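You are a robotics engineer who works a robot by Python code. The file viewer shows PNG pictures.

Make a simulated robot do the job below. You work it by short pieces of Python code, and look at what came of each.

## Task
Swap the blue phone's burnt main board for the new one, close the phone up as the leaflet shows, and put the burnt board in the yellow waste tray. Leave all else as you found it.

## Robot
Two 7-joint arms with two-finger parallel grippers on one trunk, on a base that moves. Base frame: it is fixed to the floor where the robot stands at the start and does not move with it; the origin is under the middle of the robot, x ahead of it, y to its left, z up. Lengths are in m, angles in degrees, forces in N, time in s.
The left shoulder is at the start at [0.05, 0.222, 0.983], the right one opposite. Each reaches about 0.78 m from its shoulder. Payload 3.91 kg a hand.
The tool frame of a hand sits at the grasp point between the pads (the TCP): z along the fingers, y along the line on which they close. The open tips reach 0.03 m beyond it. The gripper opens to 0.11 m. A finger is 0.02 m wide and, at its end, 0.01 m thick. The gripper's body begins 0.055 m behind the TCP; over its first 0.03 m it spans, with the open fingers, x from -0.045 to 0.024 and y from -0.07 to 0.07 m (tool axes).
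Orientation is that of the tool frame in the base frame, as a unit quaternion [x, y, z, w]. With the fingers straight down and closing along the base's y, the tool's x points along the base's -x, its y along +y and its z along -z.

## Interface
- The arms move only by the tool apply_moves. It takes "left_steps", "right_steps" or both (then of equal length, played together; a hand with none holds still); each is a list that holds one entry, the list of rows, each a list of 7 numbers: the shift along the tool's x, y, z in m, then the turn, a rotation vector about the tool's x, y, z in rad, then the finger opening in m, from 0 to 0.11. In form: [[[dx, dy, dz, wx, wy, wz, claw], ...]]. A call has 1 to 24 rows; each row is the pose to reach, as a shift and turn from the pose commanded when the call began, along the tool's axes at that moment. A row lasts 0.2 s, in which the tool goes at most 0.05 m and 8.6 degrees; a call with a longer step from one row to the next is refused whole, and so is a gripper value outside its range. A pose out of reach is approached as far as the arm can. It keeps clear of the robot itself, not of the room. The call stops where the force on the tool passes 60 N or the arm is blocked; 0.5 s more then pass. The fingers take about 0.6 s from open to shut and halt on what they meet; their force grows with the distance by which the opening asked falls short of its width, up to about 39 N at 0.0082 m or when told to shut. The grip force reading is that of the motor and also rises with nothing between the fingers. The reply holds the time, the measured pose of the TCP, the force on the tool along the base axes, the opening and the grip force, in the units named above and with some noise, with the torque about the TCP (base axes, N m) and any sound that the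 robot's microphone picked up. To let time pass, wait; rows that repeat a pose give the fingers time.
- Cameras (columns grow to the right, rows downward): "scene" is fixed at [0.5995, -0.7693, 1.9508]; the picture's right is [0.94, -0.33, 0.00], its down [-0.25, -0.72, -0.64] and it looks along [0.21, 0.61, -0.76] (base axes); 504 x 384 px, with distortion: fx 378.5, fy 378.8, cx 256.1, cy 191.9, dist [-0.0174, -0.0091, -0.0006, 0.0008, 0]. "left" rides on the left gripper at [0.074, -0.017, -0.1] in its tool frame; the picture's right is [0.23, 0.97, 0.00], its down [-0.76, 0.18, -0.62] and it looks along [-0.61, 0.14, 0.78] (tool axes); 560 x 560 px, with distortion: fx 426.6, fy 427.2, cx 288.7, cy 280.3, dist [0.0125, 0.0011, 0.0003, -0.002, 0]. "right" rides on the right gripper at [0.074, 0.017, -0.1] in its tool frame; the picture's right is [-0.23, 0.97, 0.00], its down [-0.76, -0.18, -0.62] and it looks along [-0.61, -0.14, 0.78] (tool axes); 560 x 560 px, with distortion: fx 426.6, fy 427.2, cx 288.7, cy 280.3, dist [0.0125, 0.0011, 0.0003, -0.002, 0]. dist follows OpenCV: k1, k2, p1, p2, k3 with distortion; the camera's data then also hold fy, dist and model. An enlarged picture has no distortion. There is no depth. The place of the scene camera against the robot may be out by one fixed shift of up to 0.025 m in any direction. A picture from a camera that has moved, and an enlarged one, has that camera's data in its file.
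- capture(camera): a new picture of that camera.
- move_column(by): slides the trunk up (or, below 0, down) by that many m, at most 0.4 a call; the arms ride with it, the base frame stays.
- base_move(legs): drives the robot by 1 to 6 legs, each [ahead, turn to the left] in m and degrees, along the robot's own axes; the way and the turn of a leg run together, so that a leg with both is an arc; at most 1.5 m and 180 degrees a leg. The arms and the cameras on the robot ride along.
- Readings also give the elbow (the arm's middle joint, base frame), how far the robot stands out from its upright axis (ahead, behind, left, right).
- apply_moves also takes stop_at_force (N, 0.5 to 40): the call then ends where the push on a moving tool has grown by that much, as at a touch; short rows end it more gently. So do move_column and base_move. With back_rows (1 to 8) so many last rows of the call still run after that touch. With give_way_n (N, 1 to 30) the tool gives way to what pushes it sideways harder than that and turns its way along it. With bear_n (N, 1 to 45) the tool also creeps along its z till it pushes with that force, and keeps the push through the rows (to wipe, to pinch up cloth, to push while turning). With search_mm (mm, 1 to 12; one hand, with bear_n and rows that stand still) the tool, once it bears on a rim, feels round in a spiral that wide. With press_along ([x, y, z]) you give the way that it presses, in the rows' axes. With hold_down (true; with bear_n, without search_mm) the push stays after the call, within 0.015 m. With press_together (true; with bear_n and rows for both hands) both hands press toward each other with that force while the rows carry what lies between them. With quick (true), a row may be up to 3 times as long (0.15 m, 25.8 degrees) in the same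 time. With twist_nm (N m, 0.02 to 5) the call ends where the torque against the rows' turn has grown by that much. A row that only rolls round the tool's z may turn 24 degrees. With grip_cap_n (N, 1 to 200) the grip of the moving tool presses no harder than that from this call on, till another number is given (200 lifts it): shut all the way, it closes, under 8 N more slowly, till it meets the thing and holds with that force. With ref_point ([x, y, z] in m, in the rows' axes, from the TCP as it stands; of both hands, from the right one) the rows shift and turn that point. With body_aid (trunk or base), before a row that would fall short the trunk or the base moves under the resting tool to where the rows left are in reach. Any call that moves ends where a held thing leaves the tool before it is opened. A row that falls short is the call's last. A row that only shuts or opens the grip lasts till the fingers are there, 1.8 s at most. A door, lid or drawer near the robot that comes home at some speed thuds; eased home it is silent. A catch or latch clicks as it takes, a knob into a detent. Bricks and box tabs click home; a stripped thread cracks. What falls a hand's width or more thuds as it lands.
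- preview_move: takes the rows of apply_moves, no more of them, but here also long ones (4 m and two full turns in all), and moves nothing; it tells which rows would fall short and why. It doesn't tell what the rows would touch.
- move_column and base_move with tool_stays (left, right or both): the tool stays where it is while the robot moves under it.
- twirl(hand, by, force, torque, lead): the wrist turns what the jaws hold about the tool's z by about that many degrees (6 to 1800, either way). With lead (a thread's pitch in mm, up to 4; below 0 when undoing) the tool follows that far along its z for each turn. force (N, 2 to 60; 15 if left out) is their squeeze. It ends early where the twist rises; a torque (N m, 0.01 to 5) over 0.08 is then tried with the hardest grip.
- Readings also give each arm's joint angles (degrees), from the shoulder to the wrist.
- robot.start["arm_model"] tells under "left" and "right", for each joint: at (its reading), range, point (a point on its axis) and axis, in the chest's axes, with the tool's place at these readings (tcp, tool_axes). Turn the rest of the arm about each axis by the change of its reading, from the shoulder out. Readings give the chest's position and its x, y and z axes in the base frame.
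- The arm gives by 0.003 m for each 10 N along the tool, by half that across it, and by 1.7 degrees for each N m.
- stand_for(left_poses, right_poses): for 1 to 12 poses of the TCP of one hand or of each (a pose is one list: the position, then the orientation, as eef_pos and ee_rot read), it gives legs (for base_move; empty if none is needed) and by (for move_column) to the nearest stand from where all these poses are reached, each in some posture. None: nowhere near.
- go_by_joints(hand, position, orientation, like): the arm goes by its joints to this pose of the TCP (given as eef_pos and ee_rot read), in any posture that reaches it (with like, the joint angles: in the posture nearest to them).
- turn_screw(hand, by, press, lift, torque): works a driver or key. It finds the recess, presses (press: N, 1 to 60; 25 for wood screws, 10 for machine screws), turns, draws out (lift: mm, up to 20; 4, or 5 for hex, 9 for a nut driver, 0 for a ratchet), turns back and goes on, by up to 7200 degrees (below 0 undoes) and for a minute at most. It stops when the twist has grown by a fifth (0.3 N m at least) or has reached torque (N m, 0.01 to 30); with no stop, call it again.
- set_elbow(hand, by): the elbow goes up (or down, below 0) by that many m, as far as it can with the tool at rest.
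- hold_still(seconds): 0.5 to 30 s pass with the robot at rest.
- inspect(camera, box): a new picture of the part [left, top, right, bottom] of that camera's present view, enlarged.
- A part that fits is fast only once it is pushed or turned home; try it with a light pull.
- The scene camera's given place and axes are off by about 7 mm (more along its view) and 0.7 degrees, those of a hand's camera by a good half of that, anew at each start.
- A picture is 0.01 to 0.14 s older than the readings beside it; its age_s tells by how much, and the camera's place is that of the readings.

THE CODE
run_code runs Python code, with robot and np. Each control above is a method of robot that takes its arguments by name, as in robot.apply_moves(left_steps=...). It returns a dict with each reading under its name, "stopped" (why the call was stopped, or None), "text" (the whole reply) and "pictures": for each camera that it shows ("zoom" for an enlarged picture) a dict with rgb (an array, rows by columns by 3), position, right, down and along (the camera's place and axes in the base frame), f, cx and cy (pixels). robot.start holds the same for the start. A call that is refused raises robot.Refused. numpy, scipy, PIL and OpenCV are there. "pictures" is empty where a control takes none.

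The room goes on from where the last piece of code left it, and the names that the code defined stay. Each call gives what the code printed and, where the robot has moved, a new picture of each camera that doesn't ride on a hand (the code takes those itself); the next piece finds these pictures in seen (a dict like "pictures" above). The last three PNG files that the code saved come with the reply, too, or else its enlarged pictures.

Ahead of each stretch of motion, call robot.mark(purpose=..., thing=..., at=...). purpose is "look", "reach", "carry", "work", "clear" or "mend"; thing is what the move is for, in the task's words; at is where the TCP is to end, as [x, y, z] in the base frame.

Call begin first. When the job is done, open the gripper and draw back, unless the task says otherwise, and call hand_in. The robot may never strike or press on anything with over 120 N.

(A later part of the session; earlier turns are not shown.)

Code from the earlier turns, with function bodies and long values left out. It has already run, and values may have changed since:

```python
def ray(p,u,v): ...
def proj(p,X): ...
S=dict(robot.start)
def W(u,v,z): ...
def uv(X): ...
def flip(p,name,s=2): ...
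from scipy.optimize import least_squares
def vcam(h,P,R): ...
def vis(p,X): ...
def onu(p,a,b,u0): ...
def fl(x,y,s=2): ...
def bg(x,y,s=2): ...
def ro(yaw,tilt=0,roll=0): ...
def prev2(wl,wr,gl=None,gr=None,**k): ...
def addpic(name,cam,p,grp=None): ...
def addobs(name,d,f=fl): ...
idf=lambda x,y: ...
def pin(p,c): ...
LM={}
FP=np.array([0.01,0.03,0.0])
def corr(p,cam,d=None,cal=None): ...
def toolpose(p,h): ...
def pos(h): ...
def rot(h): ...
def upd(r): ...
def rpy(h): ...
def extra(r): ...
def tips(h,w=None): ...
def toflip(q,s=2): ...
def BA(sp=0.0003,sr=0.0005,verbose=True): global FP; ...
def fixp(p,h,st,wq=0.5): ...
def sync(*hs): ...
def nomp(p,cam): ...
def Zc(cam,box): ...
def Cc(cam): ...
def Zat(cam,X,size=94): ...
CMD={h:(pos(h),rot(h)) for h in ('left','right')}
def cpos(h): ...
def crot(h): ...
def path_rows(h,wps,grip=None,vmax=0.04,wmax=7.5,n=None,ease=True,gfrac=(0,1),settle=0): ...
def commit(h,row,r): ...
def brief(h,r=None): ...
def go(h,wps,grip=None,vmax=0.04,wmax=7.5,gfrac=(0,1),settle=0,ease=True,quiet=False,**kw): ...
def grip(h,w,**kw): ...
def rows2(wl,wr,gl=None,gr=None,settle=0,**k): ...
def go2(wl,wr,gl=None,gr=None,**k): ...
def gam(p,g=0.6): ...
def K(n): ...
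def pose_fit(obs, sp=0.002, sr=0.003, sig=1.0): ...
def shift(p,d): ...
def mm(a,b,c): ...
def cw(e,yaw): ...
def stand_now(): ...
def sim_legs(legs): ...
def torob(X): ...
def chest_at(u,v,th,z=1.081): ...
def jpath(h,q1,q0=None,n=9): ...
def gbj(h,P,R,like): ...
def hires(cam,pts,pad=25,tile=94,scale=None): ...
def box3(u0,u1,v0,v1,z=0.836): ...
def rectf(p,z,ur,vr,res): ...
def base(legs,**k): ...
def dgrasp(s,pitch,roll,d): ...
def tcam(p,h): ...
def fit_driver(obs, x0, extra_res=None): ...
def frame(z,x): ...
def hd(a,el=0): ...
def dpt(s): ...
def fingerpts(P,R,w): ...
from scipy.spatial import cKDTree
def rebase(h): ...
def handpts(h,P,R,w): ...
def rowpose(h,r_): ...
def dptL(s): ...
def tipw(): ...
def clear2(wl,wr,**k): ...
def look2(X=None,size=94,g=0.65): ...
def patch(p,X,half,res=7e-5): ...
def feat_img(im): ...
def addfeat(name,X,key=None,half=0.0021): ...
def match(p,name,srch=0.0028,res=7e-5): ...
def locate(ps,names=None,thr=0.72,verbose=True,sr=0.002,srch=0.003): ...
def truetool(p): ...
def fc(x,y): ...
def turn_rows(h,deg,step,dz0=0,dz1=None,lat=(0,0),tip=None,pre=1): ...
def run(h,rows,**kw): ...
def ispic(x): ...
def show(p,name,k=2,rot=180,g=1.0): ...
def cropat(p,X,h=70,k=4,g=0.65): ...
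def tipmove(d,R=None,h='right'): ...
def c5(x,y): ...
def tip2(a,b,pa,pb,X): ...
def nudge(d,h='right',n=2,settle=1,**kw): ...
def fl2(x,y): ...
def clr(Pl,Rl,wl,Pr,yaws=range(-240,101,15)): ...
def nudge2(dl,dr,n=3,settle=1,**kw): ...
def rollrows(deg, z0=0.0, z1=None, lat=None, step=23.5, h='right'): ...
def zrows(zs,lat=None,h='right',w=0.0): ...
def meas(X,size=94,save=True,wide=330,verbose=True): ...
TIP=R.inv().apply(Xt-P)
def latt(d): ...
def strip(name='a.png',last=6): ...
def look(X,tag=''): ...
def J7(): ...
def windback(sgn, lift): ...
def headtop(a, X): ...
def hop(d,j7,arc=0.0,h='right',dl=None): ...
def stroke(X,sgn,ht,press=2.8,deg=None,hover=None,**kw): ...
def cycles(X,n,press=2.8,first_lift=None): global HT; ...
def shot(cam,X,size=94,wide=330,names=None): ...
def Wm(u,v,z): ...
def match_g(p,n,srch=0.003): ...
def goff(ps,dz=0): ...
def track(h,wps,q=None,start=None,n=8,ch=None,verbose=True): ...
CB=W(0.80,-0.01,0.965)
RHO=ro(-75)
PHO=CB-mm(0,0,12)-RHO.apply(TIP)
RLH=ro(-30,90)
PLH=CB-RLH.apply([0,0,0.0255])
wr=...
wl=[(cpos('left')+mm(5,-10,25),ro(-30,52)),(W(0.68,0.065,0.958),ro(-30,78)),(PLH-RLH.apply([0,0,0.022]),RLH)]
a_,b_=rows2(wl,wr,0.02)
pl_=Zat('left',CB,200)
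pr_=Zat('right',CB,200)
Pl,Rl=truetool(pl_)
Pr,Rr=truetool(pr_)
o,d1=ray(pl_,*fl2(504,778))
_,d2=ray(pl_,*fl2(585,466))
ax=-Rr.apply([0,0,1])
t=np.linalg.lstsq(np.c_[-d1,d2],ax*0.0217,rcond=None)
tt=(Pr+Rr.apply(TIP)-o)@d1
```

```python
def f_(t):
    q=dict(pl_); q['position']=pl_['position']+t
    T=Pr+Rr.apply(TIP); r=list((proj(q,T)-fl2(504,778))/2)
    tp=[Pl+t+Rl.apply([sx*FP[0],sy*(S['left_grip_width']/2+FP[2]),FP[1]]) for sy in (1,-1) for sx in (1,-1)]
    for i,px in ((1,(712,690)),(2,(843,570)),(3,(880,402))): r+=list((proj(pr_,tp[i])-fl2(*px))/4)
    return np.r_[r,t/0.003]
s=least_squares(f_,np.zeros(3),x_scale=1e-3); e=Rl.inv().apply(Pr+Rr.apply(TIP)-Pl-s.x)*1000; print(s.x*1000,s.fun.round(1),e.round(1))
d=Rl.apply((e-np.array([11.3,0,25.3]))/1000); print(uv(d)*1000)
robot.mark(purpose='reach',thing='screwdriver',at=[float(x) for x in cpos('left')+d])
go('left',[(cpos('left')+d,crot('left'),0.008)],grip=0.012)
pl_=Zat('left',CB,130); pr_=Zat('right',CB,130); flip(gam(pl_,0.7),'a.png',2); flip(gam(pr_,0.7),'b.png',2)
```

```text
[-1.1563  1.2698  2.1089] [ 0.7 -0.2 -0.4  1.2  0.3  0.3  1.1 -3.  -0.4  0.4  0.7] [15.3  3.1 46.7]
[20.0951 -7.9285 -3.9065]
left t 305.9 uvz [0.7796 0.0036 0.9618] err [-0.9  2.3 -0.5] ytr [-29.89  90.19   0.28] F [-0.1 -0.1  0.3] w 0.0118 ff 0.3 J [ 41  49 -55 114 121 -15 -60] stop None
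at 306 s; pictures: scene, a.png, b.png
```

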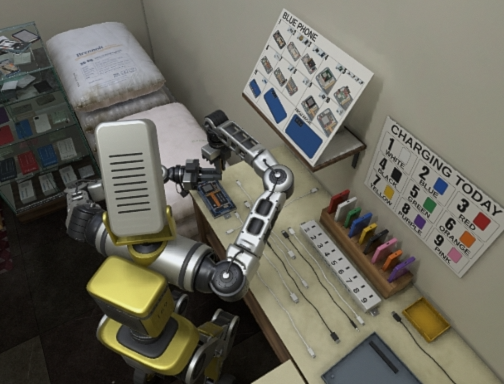

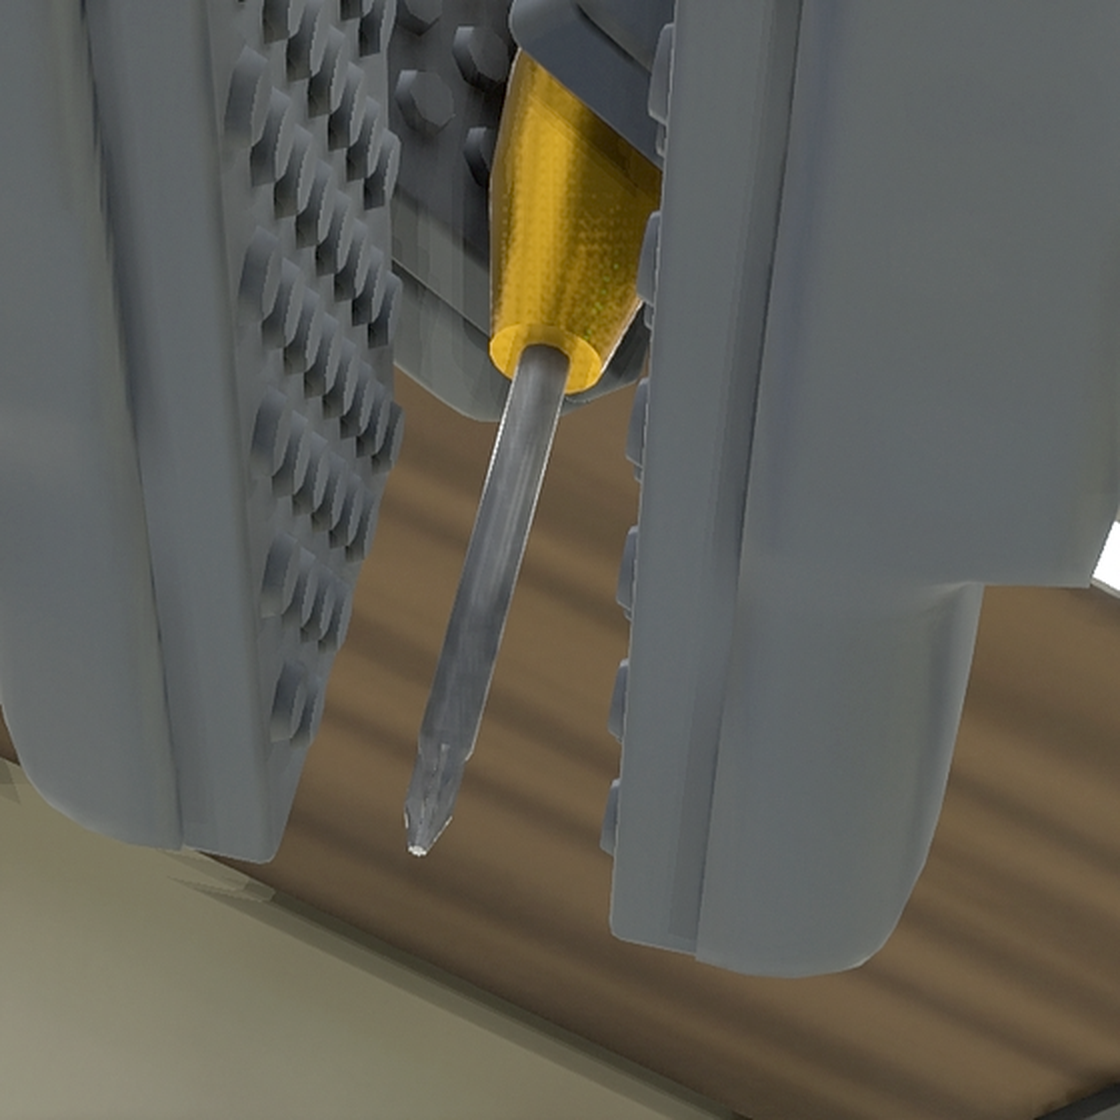

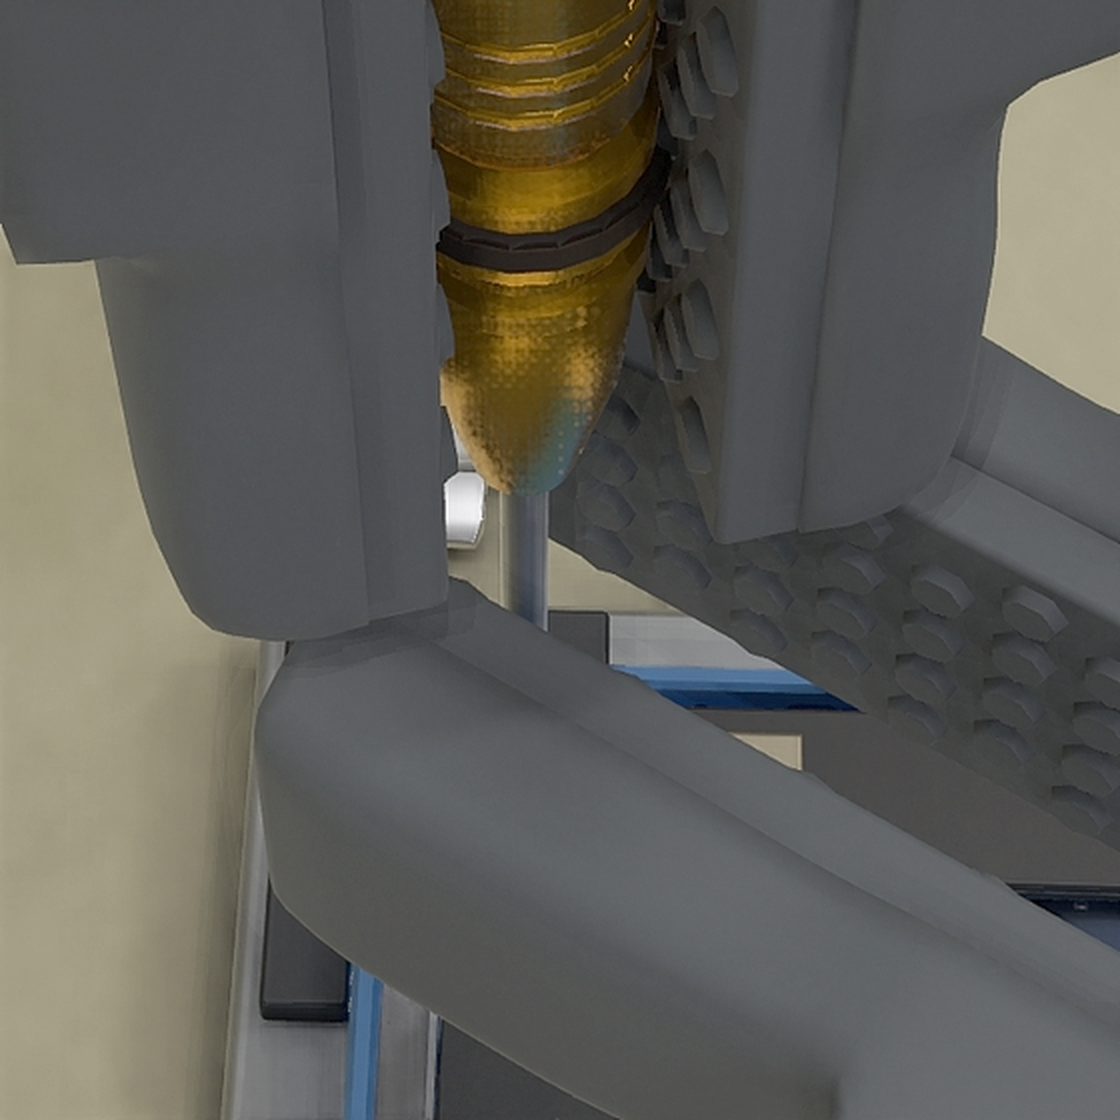

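```python
Pl,Rl=truetool(pl_); Pr,Rr=truetool(pr_)
def f_(t):
    q=dict(pl_); q['position']=pl_['position']+t
    T=Pr+Rr.apply(TIP); r=list((proj(q,T)-fl2(418,851))/2)
    tp=[Pl+t+Rl.apply([sx*FP[0],sy*(S['left_grip_width']/2+FP[2]),FP[1]]) for sy in (1,-1) for sx in (1,-1)]
    for i,px in ((1,(452,578)),(2,(550,537))): r+=list((proj(pr_,tp[i])-fl2(*px))/4)
    return np.r_[r,t/0.003]
s=least_squares(f_,np.zeros(3),x_scale=1e-3); e=Rl.inv().apply(Pr+Rr.apply(TIP)-Pl-s.x)*1000; print(s.x*1000,s.fun.round(1),e.round(1))
```

```text
[-2.9212 -0.7222  0.0957] [ 0.6 -0.1  3.9  0.5 -3.5 -1.9 -1.  -0.2  0. ] [ 8.8  1.1 27.8]
at 306 s; pictures: none, as the robot has not moved
```

```python
d=[-0.0015,0.001,0.0026]
run('left',[d+[0,0,0,0.009],d+[0,0,0,0.0],d+[0,0,0,0.0],d+[0,0,0,0.0]])
print(uv(S['right_force']))
pl_=Zat('left',CB,130); pr_=Zat('right',CB,130); flip(gam(pl_,0.7),'a.png',2); flip(gam(pr_,0.7),'b.png',2)
```

```text
left t 306.7 uvz [0.7814 0.0013 0.9624] err [-1.8  0.5 -1.4] ytr [-29.97  90.14   0.28] F [-1.2  0.2 -0.1] w 0.0006 ff 39.1 J [ 42  49 -55 114 121 -15 -60] stop None
  > left_mean force: [-1.74, 0.37, -0.45]
  > right_mean force: [1.93, -0.35, 1.61]
  M [0.0, -0.05, -0.03]
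[ 2.6923 -1.404   1.6   ]
at 307 s; pictures: scene, a.png, b.png
```

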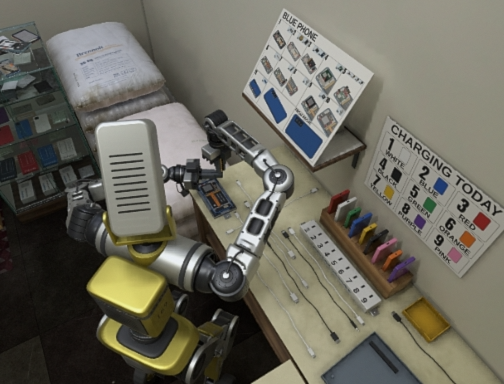

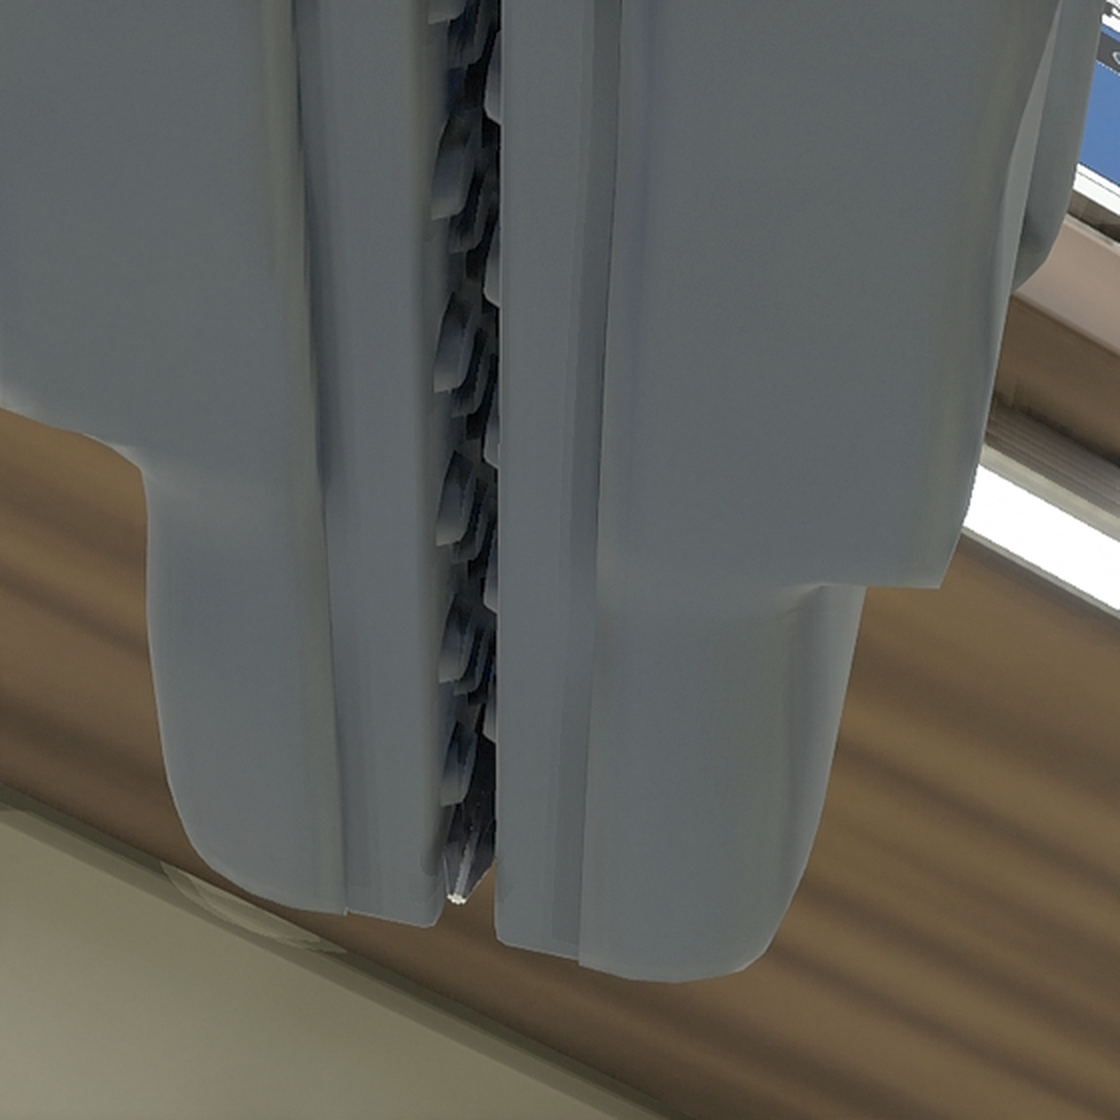

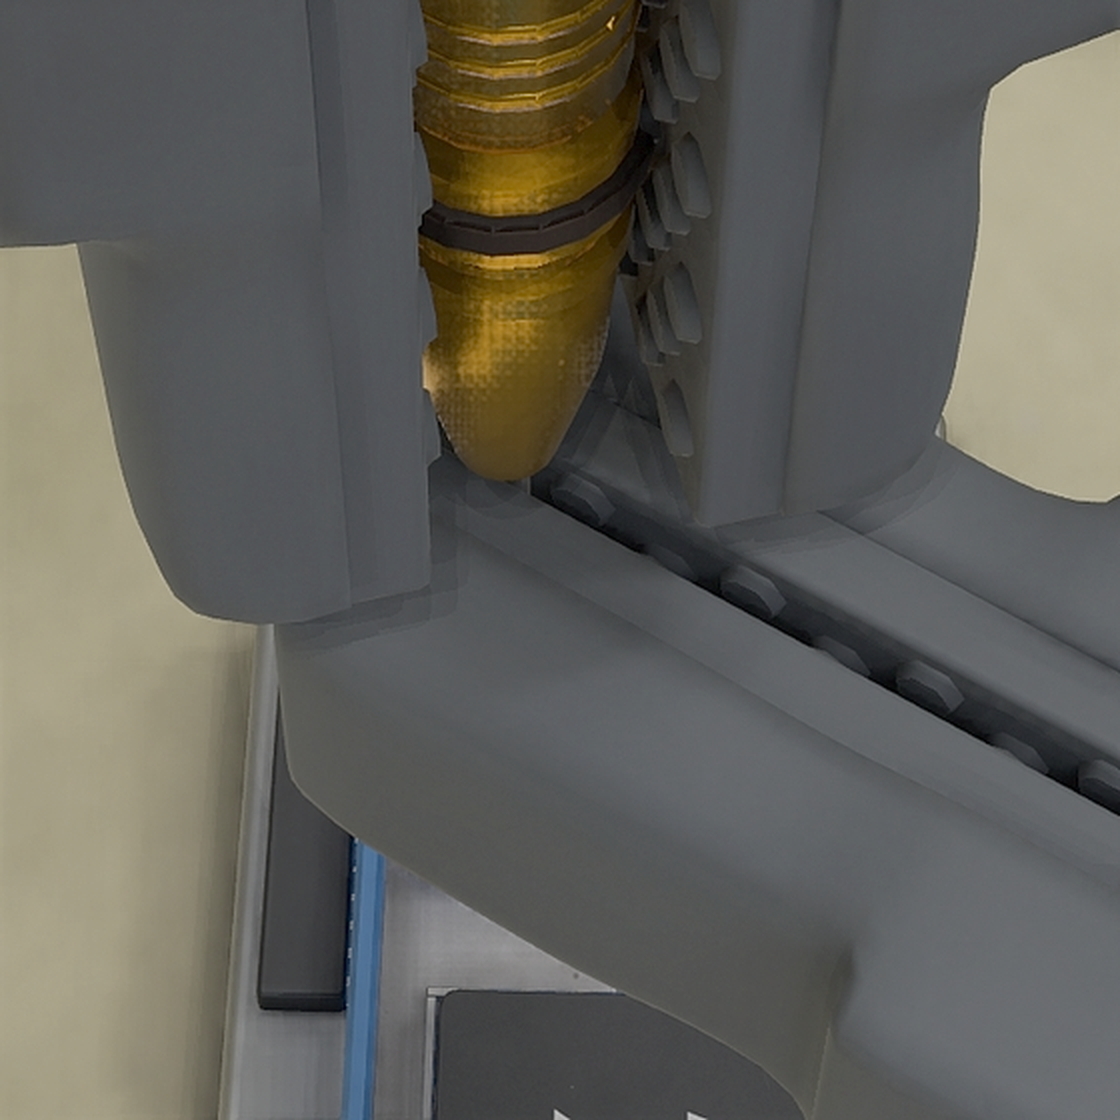

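```python
HO=dict(pl=pos('left'),rl=rot('left'),pr=pos('right'),rr=rot('right'),Jl=S['left_joint angles'],Jr=S['right_joint angles'])
robot.mark(purpose='clear',thing='screwdriver',at=[float(x) for x in W(0.82,-0.10,1.04)])
p0,r0=CMD['right']; fw=-r0.apply([1,0,0])
ds=[(mm(0,0,0),0.017),(mm(0,0,1),0.027),(mm(0,0,8),0.03),(fw*0.012+mm(0,0,16),0.03),(fw*0.04+mm(0,0,24),0.034),(fw*0.07+mm(0,0,28),0.04)]
run('right',[[float(x) for x in np.r_[r0.inv().apply(d),0,0,0,g]] for d,g in ds])
pr_=Cc('right'); flip(gam(pr_,0.7),'b.png',2)
z=Zat('scene',CB+mm(0,0,40),84); show(z,'a.png',2,rot=0)
```

```text
right t 308.8 uvz [ 0.8193 -0.0785  1.0383] err [-0.4 -1.3 -1.6] ytr [-75.15  -0.31  -0.22] F [-1.3 -0.6 -0.2] w 0.04 ff 0.0 J [109  21 -87  88 -73  99   1] stop None
  M [0.02, 0.0, 0.03]
at 309 s; pictures: scene, b.png, a.png
```

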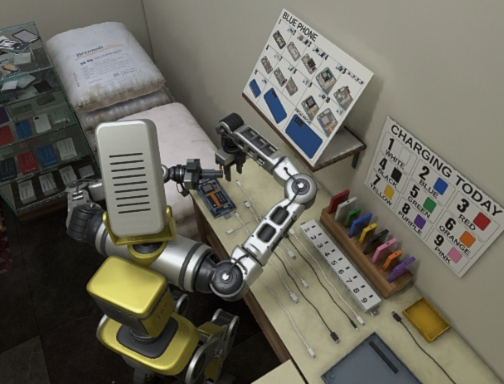

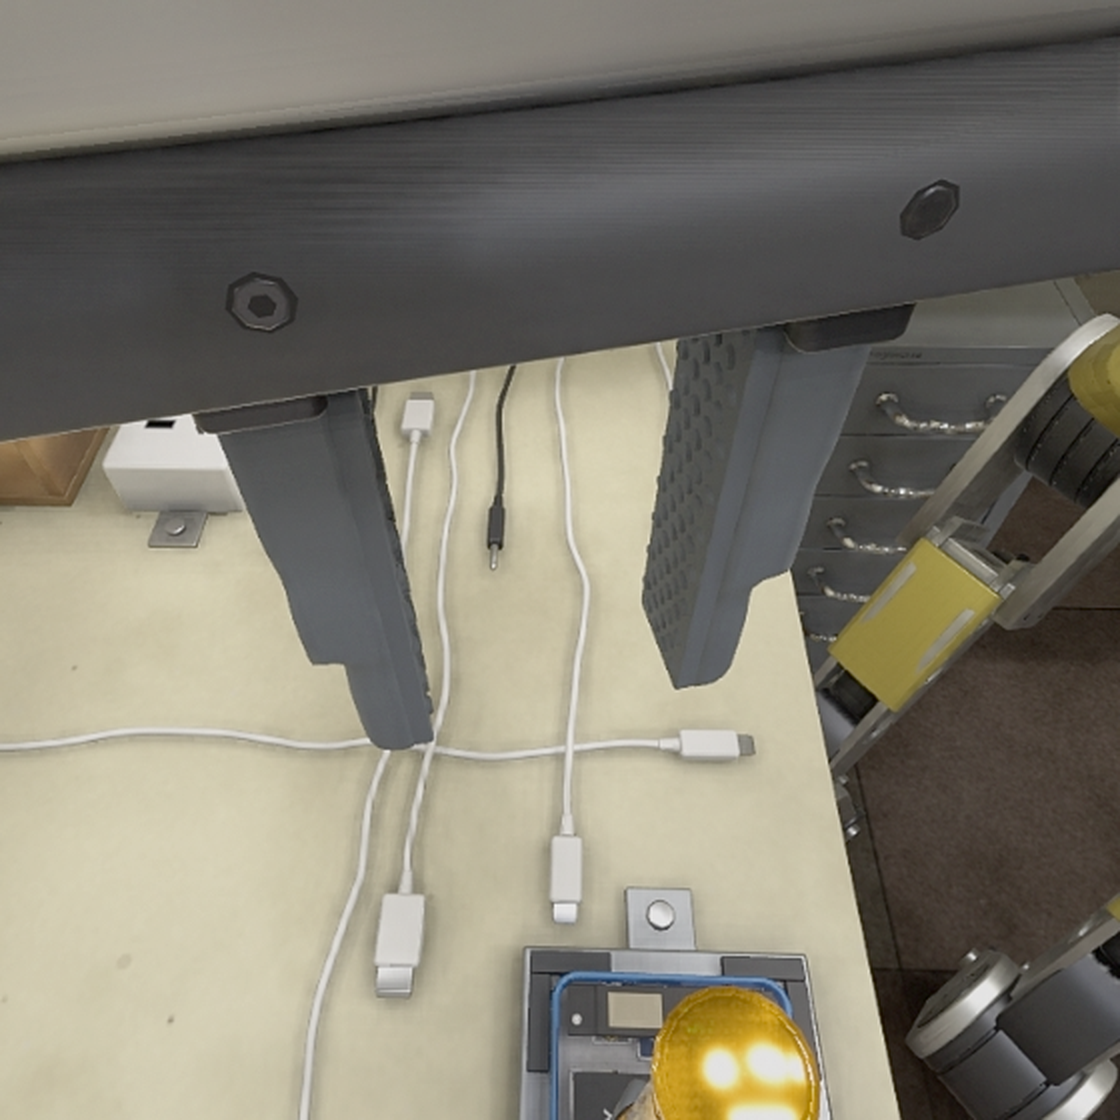

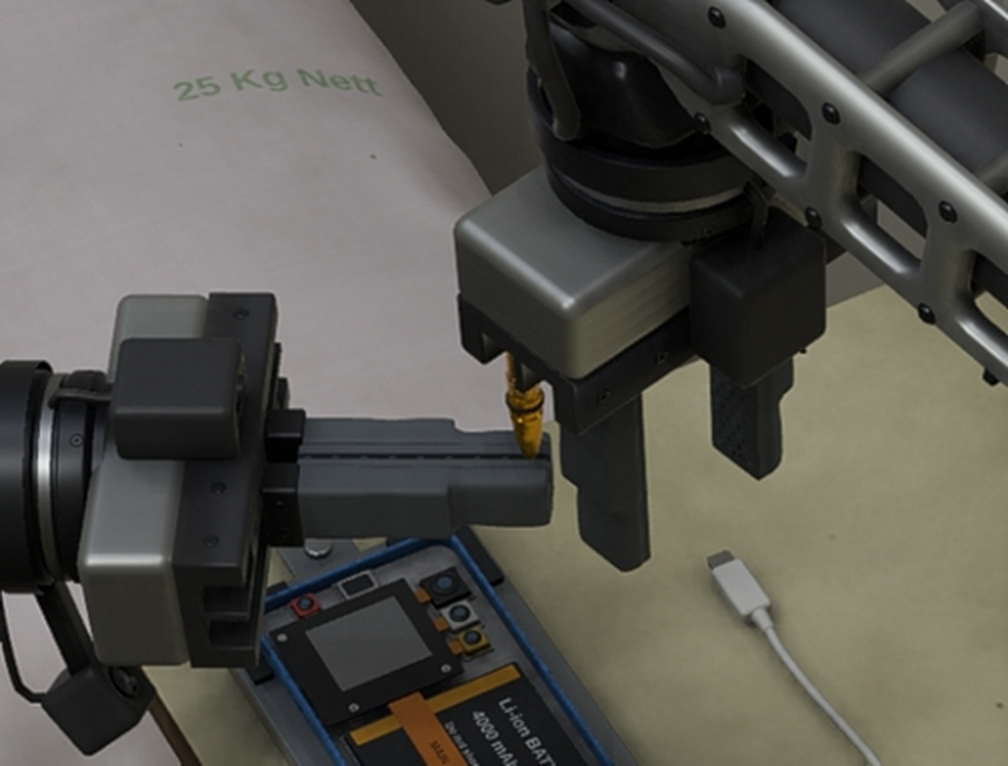

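```python
RLD=ro(-12); PLD=W(0.850,0.100,0.8195+0.0315)
wl=[(cpos('left')+mm(-2,12,0),ro(-28,84)),(W(0.825,0.075,0.925),ro(-18,35)),(W(0.848,0.098,0.878),ro(-12,4)),(PLD+mm(0,0,8),RLD,0.012)]
wr=[(W(0.815,-0.15,1.03),ro(-50)),(W(0.79,-0.17,0.98),ro(0))]
clear2(wl,wr,gr=0.05); prev2(wl,wr,gr=0.05)
a_,b_=rows2(wl,wr,None,0.05)
for ra,rb in zip(a_,b_):
    Pl,Rl=rowpose('left',ra); Pr,Rr=rowpose('right',rb); D=Pl+Rl.apply([[x,0,0.026] for x in np.arange(-0.103,0.01,0.005)])
    print(round(cKDTree(handpts('right',Pr,Rr,0.05)).query(D)[0].min(),3),uv(D[0]).round(3).tolist(),end='; ')
```

```text
[(0.078, 0.878), (0.104, 0.89), (0.128, 0.9), (0.132, 0.909), (0.129, 0.918), (0.124, 0.911), (0.123, 0.901), (0.131, 0.892), (0.128, 0.88), (0.13, 0.868), (0.14, 0.856), (0.145, 0.844), (0.148, 0.834), (0.149, 0.829)]
14 every row is in reach
0.058 [0.811, -0.006, 1.065]; 0.064 [0.826, 0.002, 1.058]; 0.092 [0.843, 0.009, 1.048]; 0.114 [0.861, 0.017, 1.034]; 0.133 [0.879, 0.024, 1.017]; 0.155 [0.896, 0.032, 0.998]; 0.18 [0.911, 0.039, 0.977]; 0.205 [0.923, 0.047, 0.956]; 0.224 [0.934, 0.056, 0.932]; 0.241 [0.943, 0.064, 0.906]; 0.255 [0.949, 0.072, 0.879]; 0.263 [0.951, 0.077, 0.855]; 0.266 [0.951, 0.078, 0.841]; 0.267 [0.951, 0.079, 0.833];
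at 309 s; pictures: scene
```

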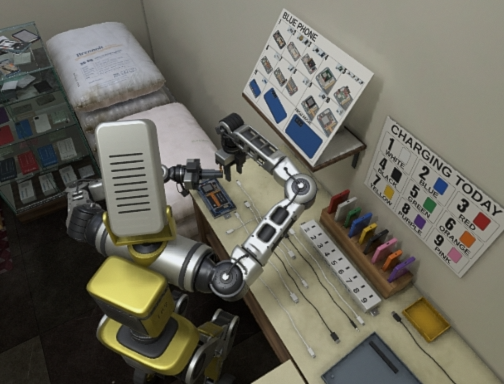

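```python
robot.mark(purpose='carry',thing='screwdriver',at=[float(x) for x in PLD])
go2(wl,wr,gr=0.05)
pl_=Cc('left'); flip(gam(pl_,0.7),'b.png',2)
z=Zat('scene',W(0.89,0.09,0.83),84); show(z,'a.png',2,rot=0)
```

```text
left t 312.1 uvz [0.8472 0.1025 0.8574] err [-2.8  2.5 -1.6] ytr [-11.92   0.07  -0.35] F [-0.6  0.1  0.3] w 0.0009 ff 38.8 J [  94   10 -106   54  103  -80   -7] stop None
right t 312.1 uvz [ 0.7889 -0.171   0.9798] err [-1.1 -1.  -0.2] ytr [-0.13 -0.01 -0.16] F [ 0.3 -0.4 -0.2] w 0.0492 ff 0.1 J [ 99  36 -82 116 -78  98 -62] stop None
at 312 s; pictures: scene, b.png, a.png
```

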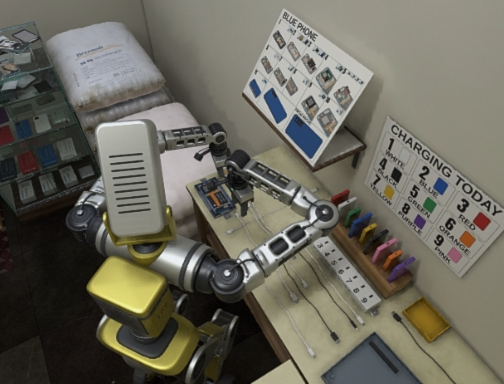

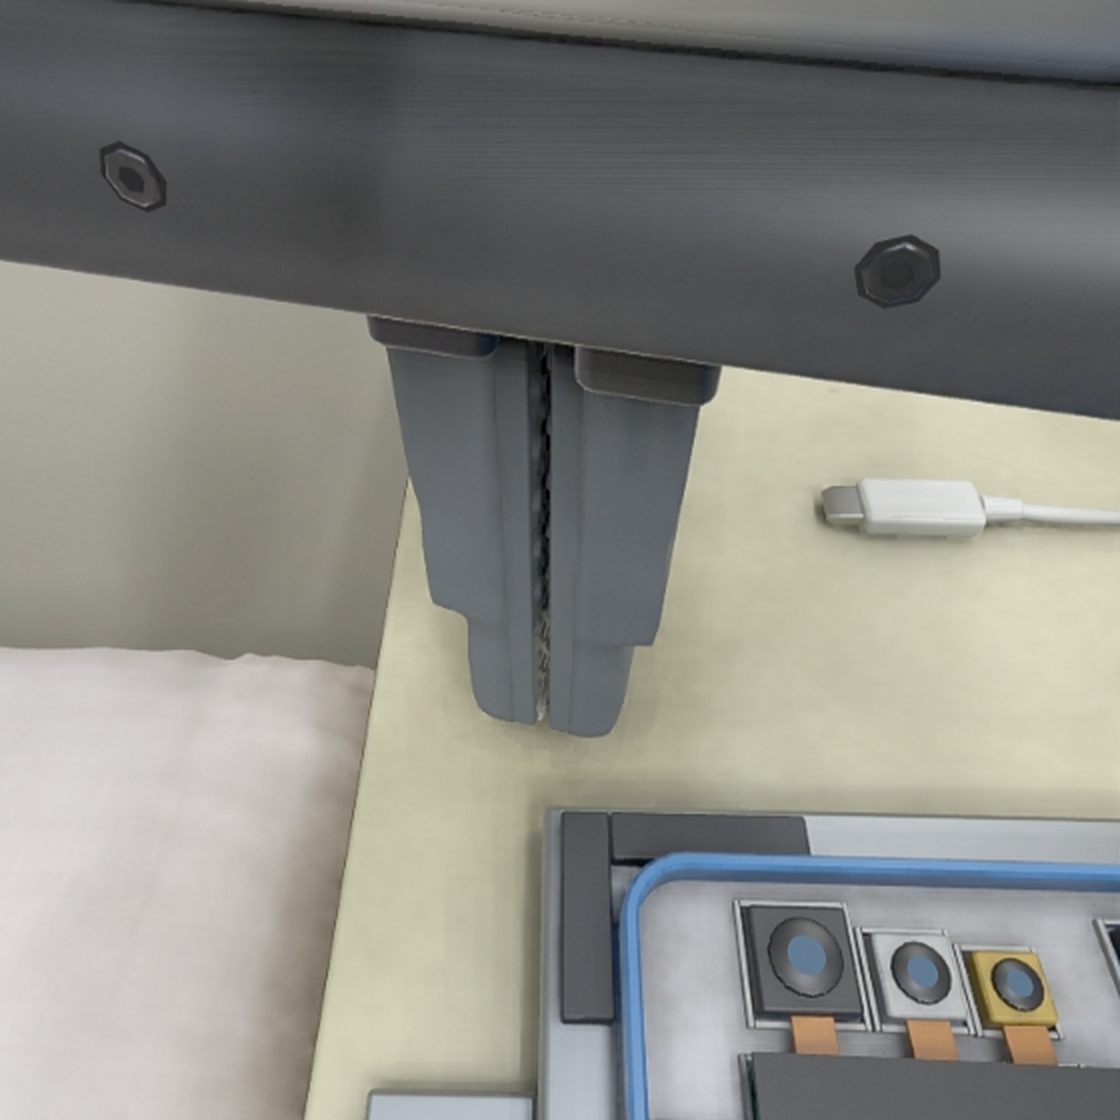

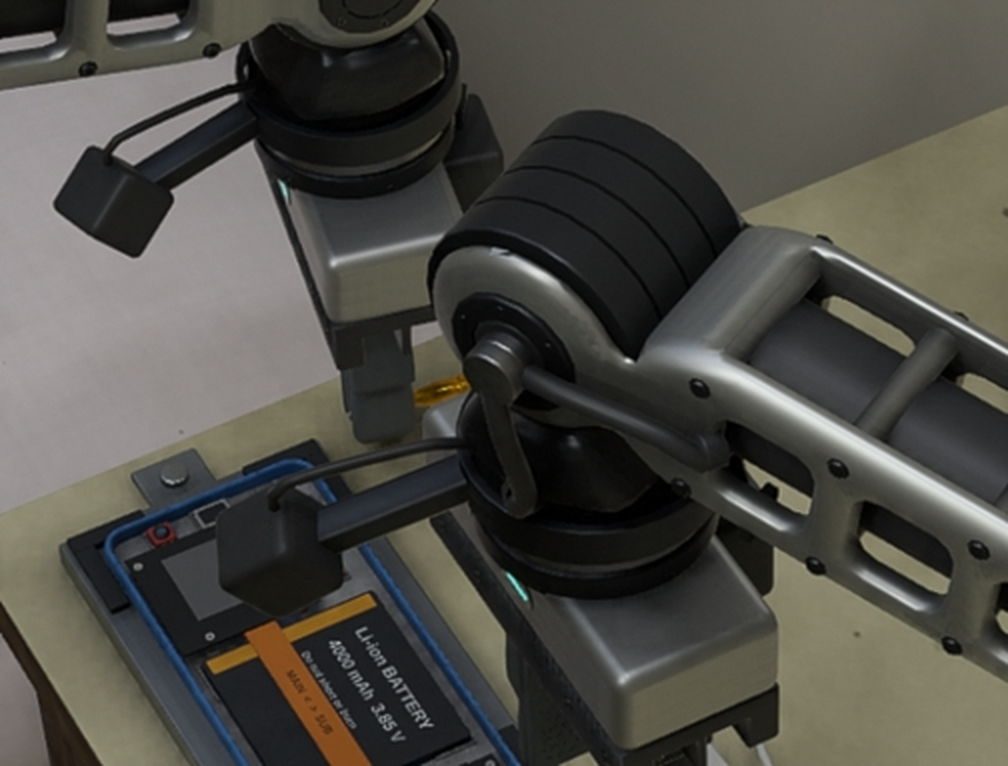

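```python
zcamL=Zat('left',Wm(802,58,836),160); zcamLw=Cc('left')
nudge(mm(2,-5,-9),h='left',n=4,settle=1,stop_at_force=2.0)
z=Zat('scene',W(0.89,0.09,0.83),84); show(z,'a.png',2,rot=0); flip(gam(zcamL,0.7),'b.png',2)
```

```text
left t 313.3 uvz [0.8493 0.0985 0.8505] err [-2.7  3.5  0.5] ytr [-11.92  -0.17  -0.13] F [-0.4 -0.7  1. ] w 0.0009 ff 38.6 J [  93    9 -107   53  102  -79   -6] stop None
  M [-0.03, -0.09, -0.03]
at 314 s; pictures: scene, a.png, b.png
```

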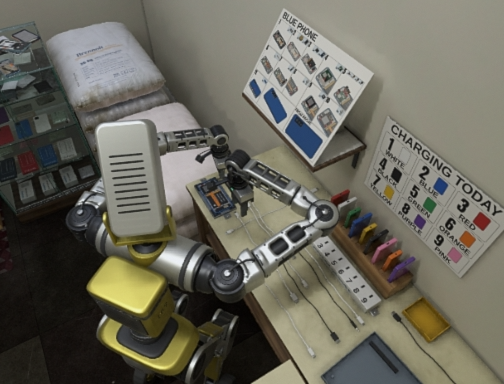

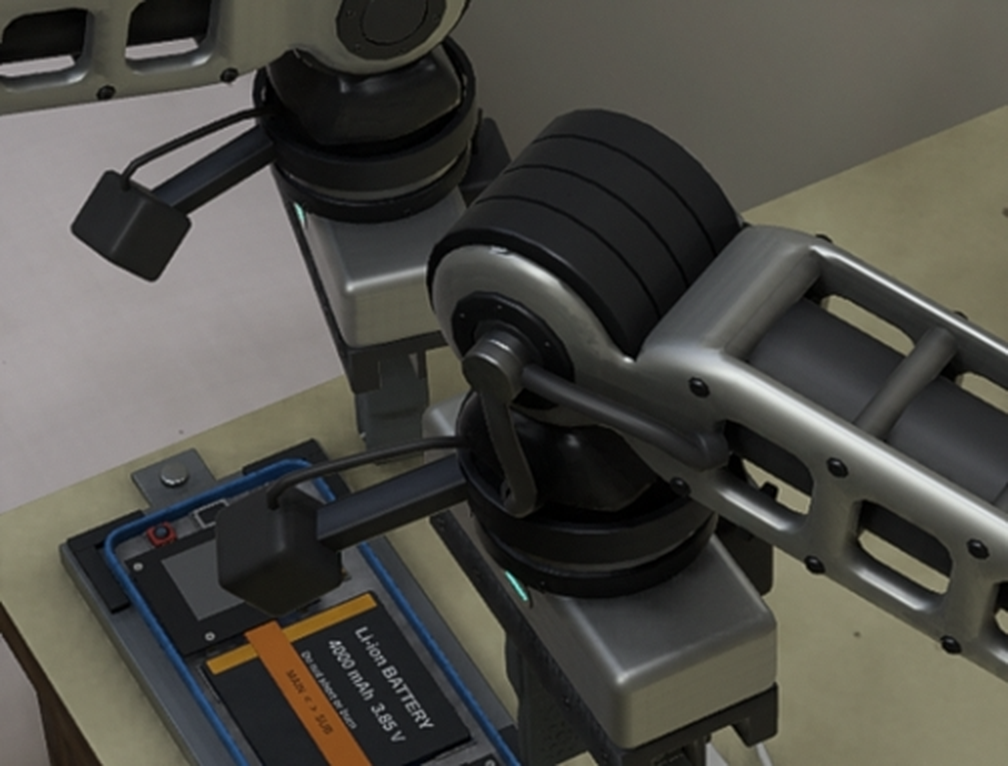

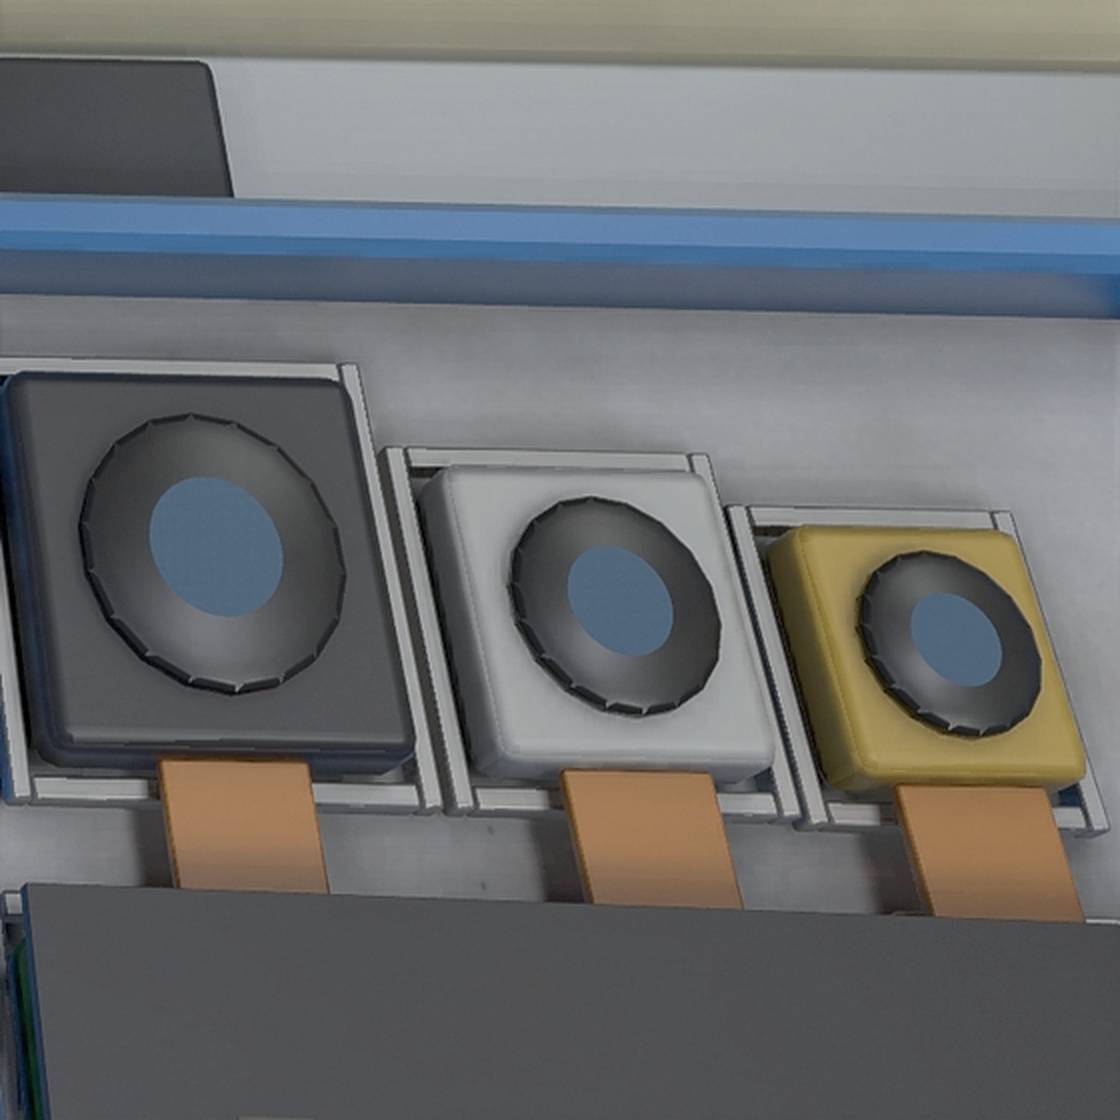

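```python
DRV_REST=dict(P=pos('left'),R=rot('left'),J=S['left_joint angles'])
robot.mark(purpose='clear',thing='screwdriver',at=[float(x) for x in cpos('left')+mm(0,0,30)])
run('left',[[0,0,0,0,0,0,0.0045],[0,0,0,0,0,0,0.008],[0,0,0,0,0,0,0.012]])
z=Zat('left',pos('left')+rot('left').apply([-0.02,0,0.026]),260); flip(gam(z,0.7),'b.png',2); zdr=z
```

```text
left t 314.5 uvz [0.8487 0.0977 0.8497] err [-3.3  2.7 -0.3] ytr [-11.95  -0.27   0.06] F [ 0.7 -0.5  2.6] w 0.0125 ff 0.6 J [  93    9 -107   53  102  -79   -6] stop None
  > left_mean force: [0.44, -0.18, 1.97]
  > right_mean force: [0.08, 0.21, 0.02]
  M [-0.03, 0.01, -0.03]
at 315 s; pictures: scene, b.png
```

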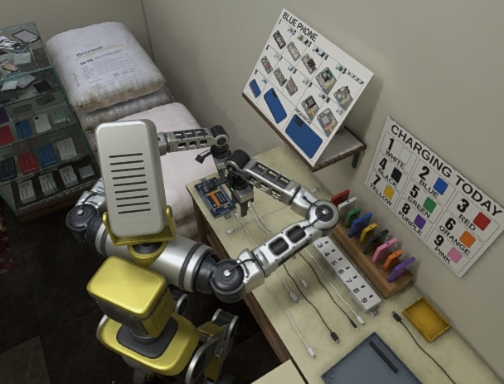

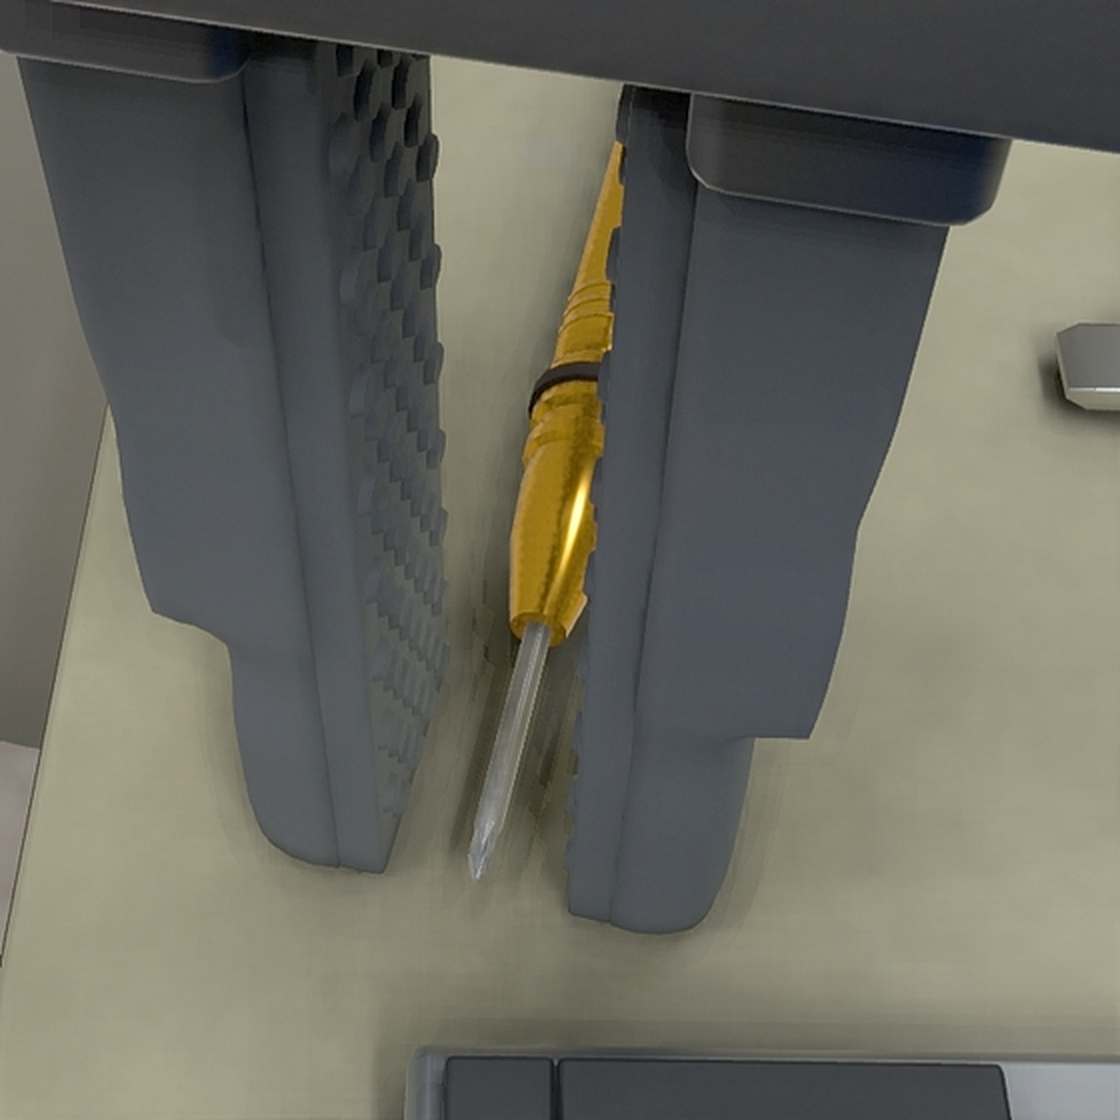

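```python
print({k:(uv(LM[k])*1000).round(1).tolist() for k in('sh1','sh2','sh3','sh4','fx1','fx2')})
POB=W(0.622,0.085,0.893); ROB=ro(-20,40)
PSH=Wm(787.5,55.3,836.6+30+7); RSH=ro(0)
wl=[(cpos('left')+mm(0,0,25),crot('left'),0.015),(W(0.80,0.115,0.93),ro(-14,8)),(W(0.68,0.10,0.92),ro(-18,30)),(POB,ROB)]
wr=[(cpos('right')+mm(0,5,0),ro(0),0.0015),(W(0.788,-0.06,0.95),ro(0),0.035),(W(0.7875,0.045,0.90),ro(0),0.03),(PSH,RSH,0.015)]
clear2(wl,wr,gl=0.11,gr=0.049); prev2(wl,wr,gl=0.11,gr=0.049)
a_,b_=rows2(wl,wr,0.11,0.049); print([round(r[6],3) for r in a_],[round(uv(rowpose('left',r)[0])[2],3) for r in a_])
track('left',[(w[0],w[1]) for w in wl])
print(uv(POB+ROB.apply([0.074,-0.017,-0.1])))
```

```text
{'sh1': [792.0, 79.4, 836.4], 'sh2': [743.0, 79.0, 836.8], 'sh3': [743.3, 32.8, 836.5], 'sh4': [792.0, 33.1, 836.9], 'fx1': [775.1, 32.2, 837.2], 'fx2': [764.2, 32.1, 837.2]}
[(0.147, 0.825), (0.141, 0.835), (0.134, 0.848), (0.125, 0.872), (0.1, 0.894), (0.062, 0.899), (0.029, 0.897), (0.028, 0.895), (0.016, 0.892), (0.017, 0.889), (0.041, 0.881), (0.061, 0.87), (0.073, 0.864)]
13 every row is in reach
[0.017, 0.025, 0.033, 0.042, 0.05, 0.058, 0.066, 0.075, 0.083, 0.091, 0.099, 0.106, 0.11] [np.float64(0.855), np.float64(0.865), np.float64(0.878), np.float64(0.902), np.float64(0.925), np.float64(0.93), np.float64(0.929), np.float64(0.927), np.float64(0.924), np.float64(0.92), np.float64(0.911), np.float64(0.9), np.float64(0.893)]
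left [0.852 0.095 0.875] J [  95    9 -106   53  103  -81   -6] err 0.0 elb [0.57 0.1  1.1 ] wr [0.85 0.09 1.07]
left [0.8   0.115 0.93 ] J [ 102   27 -103   77  103  -77   -2] err 0.0 elb [0.49 0.16 1.14] wr [0.77 0.12 1.12]
left [0.68 0.1  0.92] J [ 100   63 -102  119   93  -55    1] err 0.0 elb [0.31 0.2  1.11] wr [0.59 0.13 1.08]
left [0.622 0.085 0.893] J [  95   80 -105  131   89  -42   -8] err 0.0 elb [0.23 0.18 1.08] wr [0.51 0.13 1.04]
[0.5025 0.1104 0.922 ]
at 315 s; pictures: scene
```

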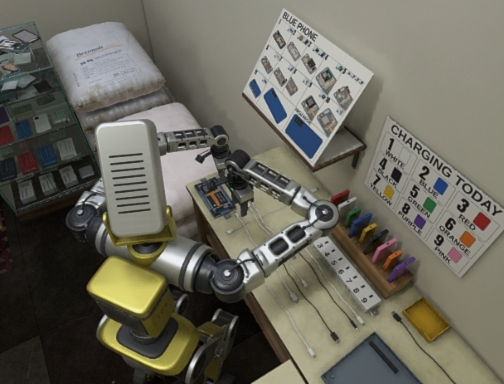

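```python
POB=W(0.655,0.078,0.893); ROB=ro(-16,40)
wl=[(cpos('left')+mm(0,0,25),crot('left'),0.015),(W(0.79,0.125,0.925),ro(-14,8)),(W(0.69,0.105,0.915),ro(-15,32)),(POB,ROB,0.025)]
wr=[(cpos('right')+mm(0,8,-5),ro(0),0.0018),(W(0.79,-0.06,0.94),ro(0),0.035),(W(0.7875,0.045,0.90),ro(0),0.035),(PSH,RSH,0.018)]
clear2(wl,wr,gl=0.11,gr=0.049)
a_,b_=rows2(wl,wr,0.11,0.049)
mc_=min(cKDTree(handpts('right',*rowpose('right',rb),0.049)).query(handpts('left',*rowpose('left',ra),ra[6]))[0].min() for ra,rb in zip(a_,b_)); print(mc_)
if mc_>0.03:
    robot.mark(purpose='reach',thing='shield',at=[float(x) for x in PSH])
    go2(wl,wr,gl=0.11,gr=0.049)
    pl1=shot('left',Wm(780,55,838),130,220); goff(pl1); pr1=shot('right',Wm(775,55,837),230,420); goff(pr1)
    flip(gam(pl1[0],0.7),'a.png',2); flip(gam(pr1[0],0.7),'b.png',2)
```

```text
[(0.146, 0.825), (0.141, 0.835), (0.135, 0.848), (0.133, 0.867), (0.14, 0.887), (0.142, 0.894), (0.114, 0.893), (0.079, 0.891), (0.064, 0.888), (0.037, 0.886), (0.025, 0.882), (0.028, 0.875), (0.037, 0.868), (0.041, 0.864)]
0.024764959529222693
at 315 s; pictures: none, as the robot has not moved
```

```python
robot.mark(purpose='reach',thing='shield',at=[float(x) for x in PSH])
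go2(wl,wr,gl=0.11,gr=0.049)
pl1=shot('left',Wm(780,55,838),130,220); goff(pl1); pr1=shot('right',Wm(775,55,837),230,420); goff(pr1)
flip(gam(pl1[0],0.7),'a.png',2); flip(gam(pr1[0],0.7),'b.png',2)
```

```text
left t 317.7 uvz [0.6522 0.0784 0.895 ] err [-2.8  0.4  2. ] ytr [-15.74  39.85   0.16] F [-0.6  1.   0.4] w 0.1101 ff 0.0 J [  96   73 -106  130   79  -41    8] stop None
right t 317.7 uvz [0.7868 0.0559 0.8731] err [-0.7  0.6 -0.5] ytr [-0.24 -0.05 -0.32] F [0.2 0.6 0.5] w 0.0492 ff 0.0 J [ 88  -7 -92  56 -91  88 -80] stop None
loc 18 d [ 0.67 -0.44 -0.81] [-0.14  0.06  0.04] rms 0.027 []
{'g2': [[2.97, -0.57], [2.76, -0.57]], 'g3': [[3.13, -1.09]]}
loc 13 d [ 0.4  -1.35 -0.47] [0.16 0.32 0.31] rms 0.168 ['y2', 'y2', 'y3']
{'g1': [[0.8, -0.76], [0.78, -0.76]], 'g2': [[0.61, -0.46], [0.53, -0.48]], 'g3': [[0.33, -0.59], [0.25, -0.63]], 'g4': [[0.5, -0.84], [0.47, -0.9]]}
at 318 s; pictures: scene, a.png, b.png
```

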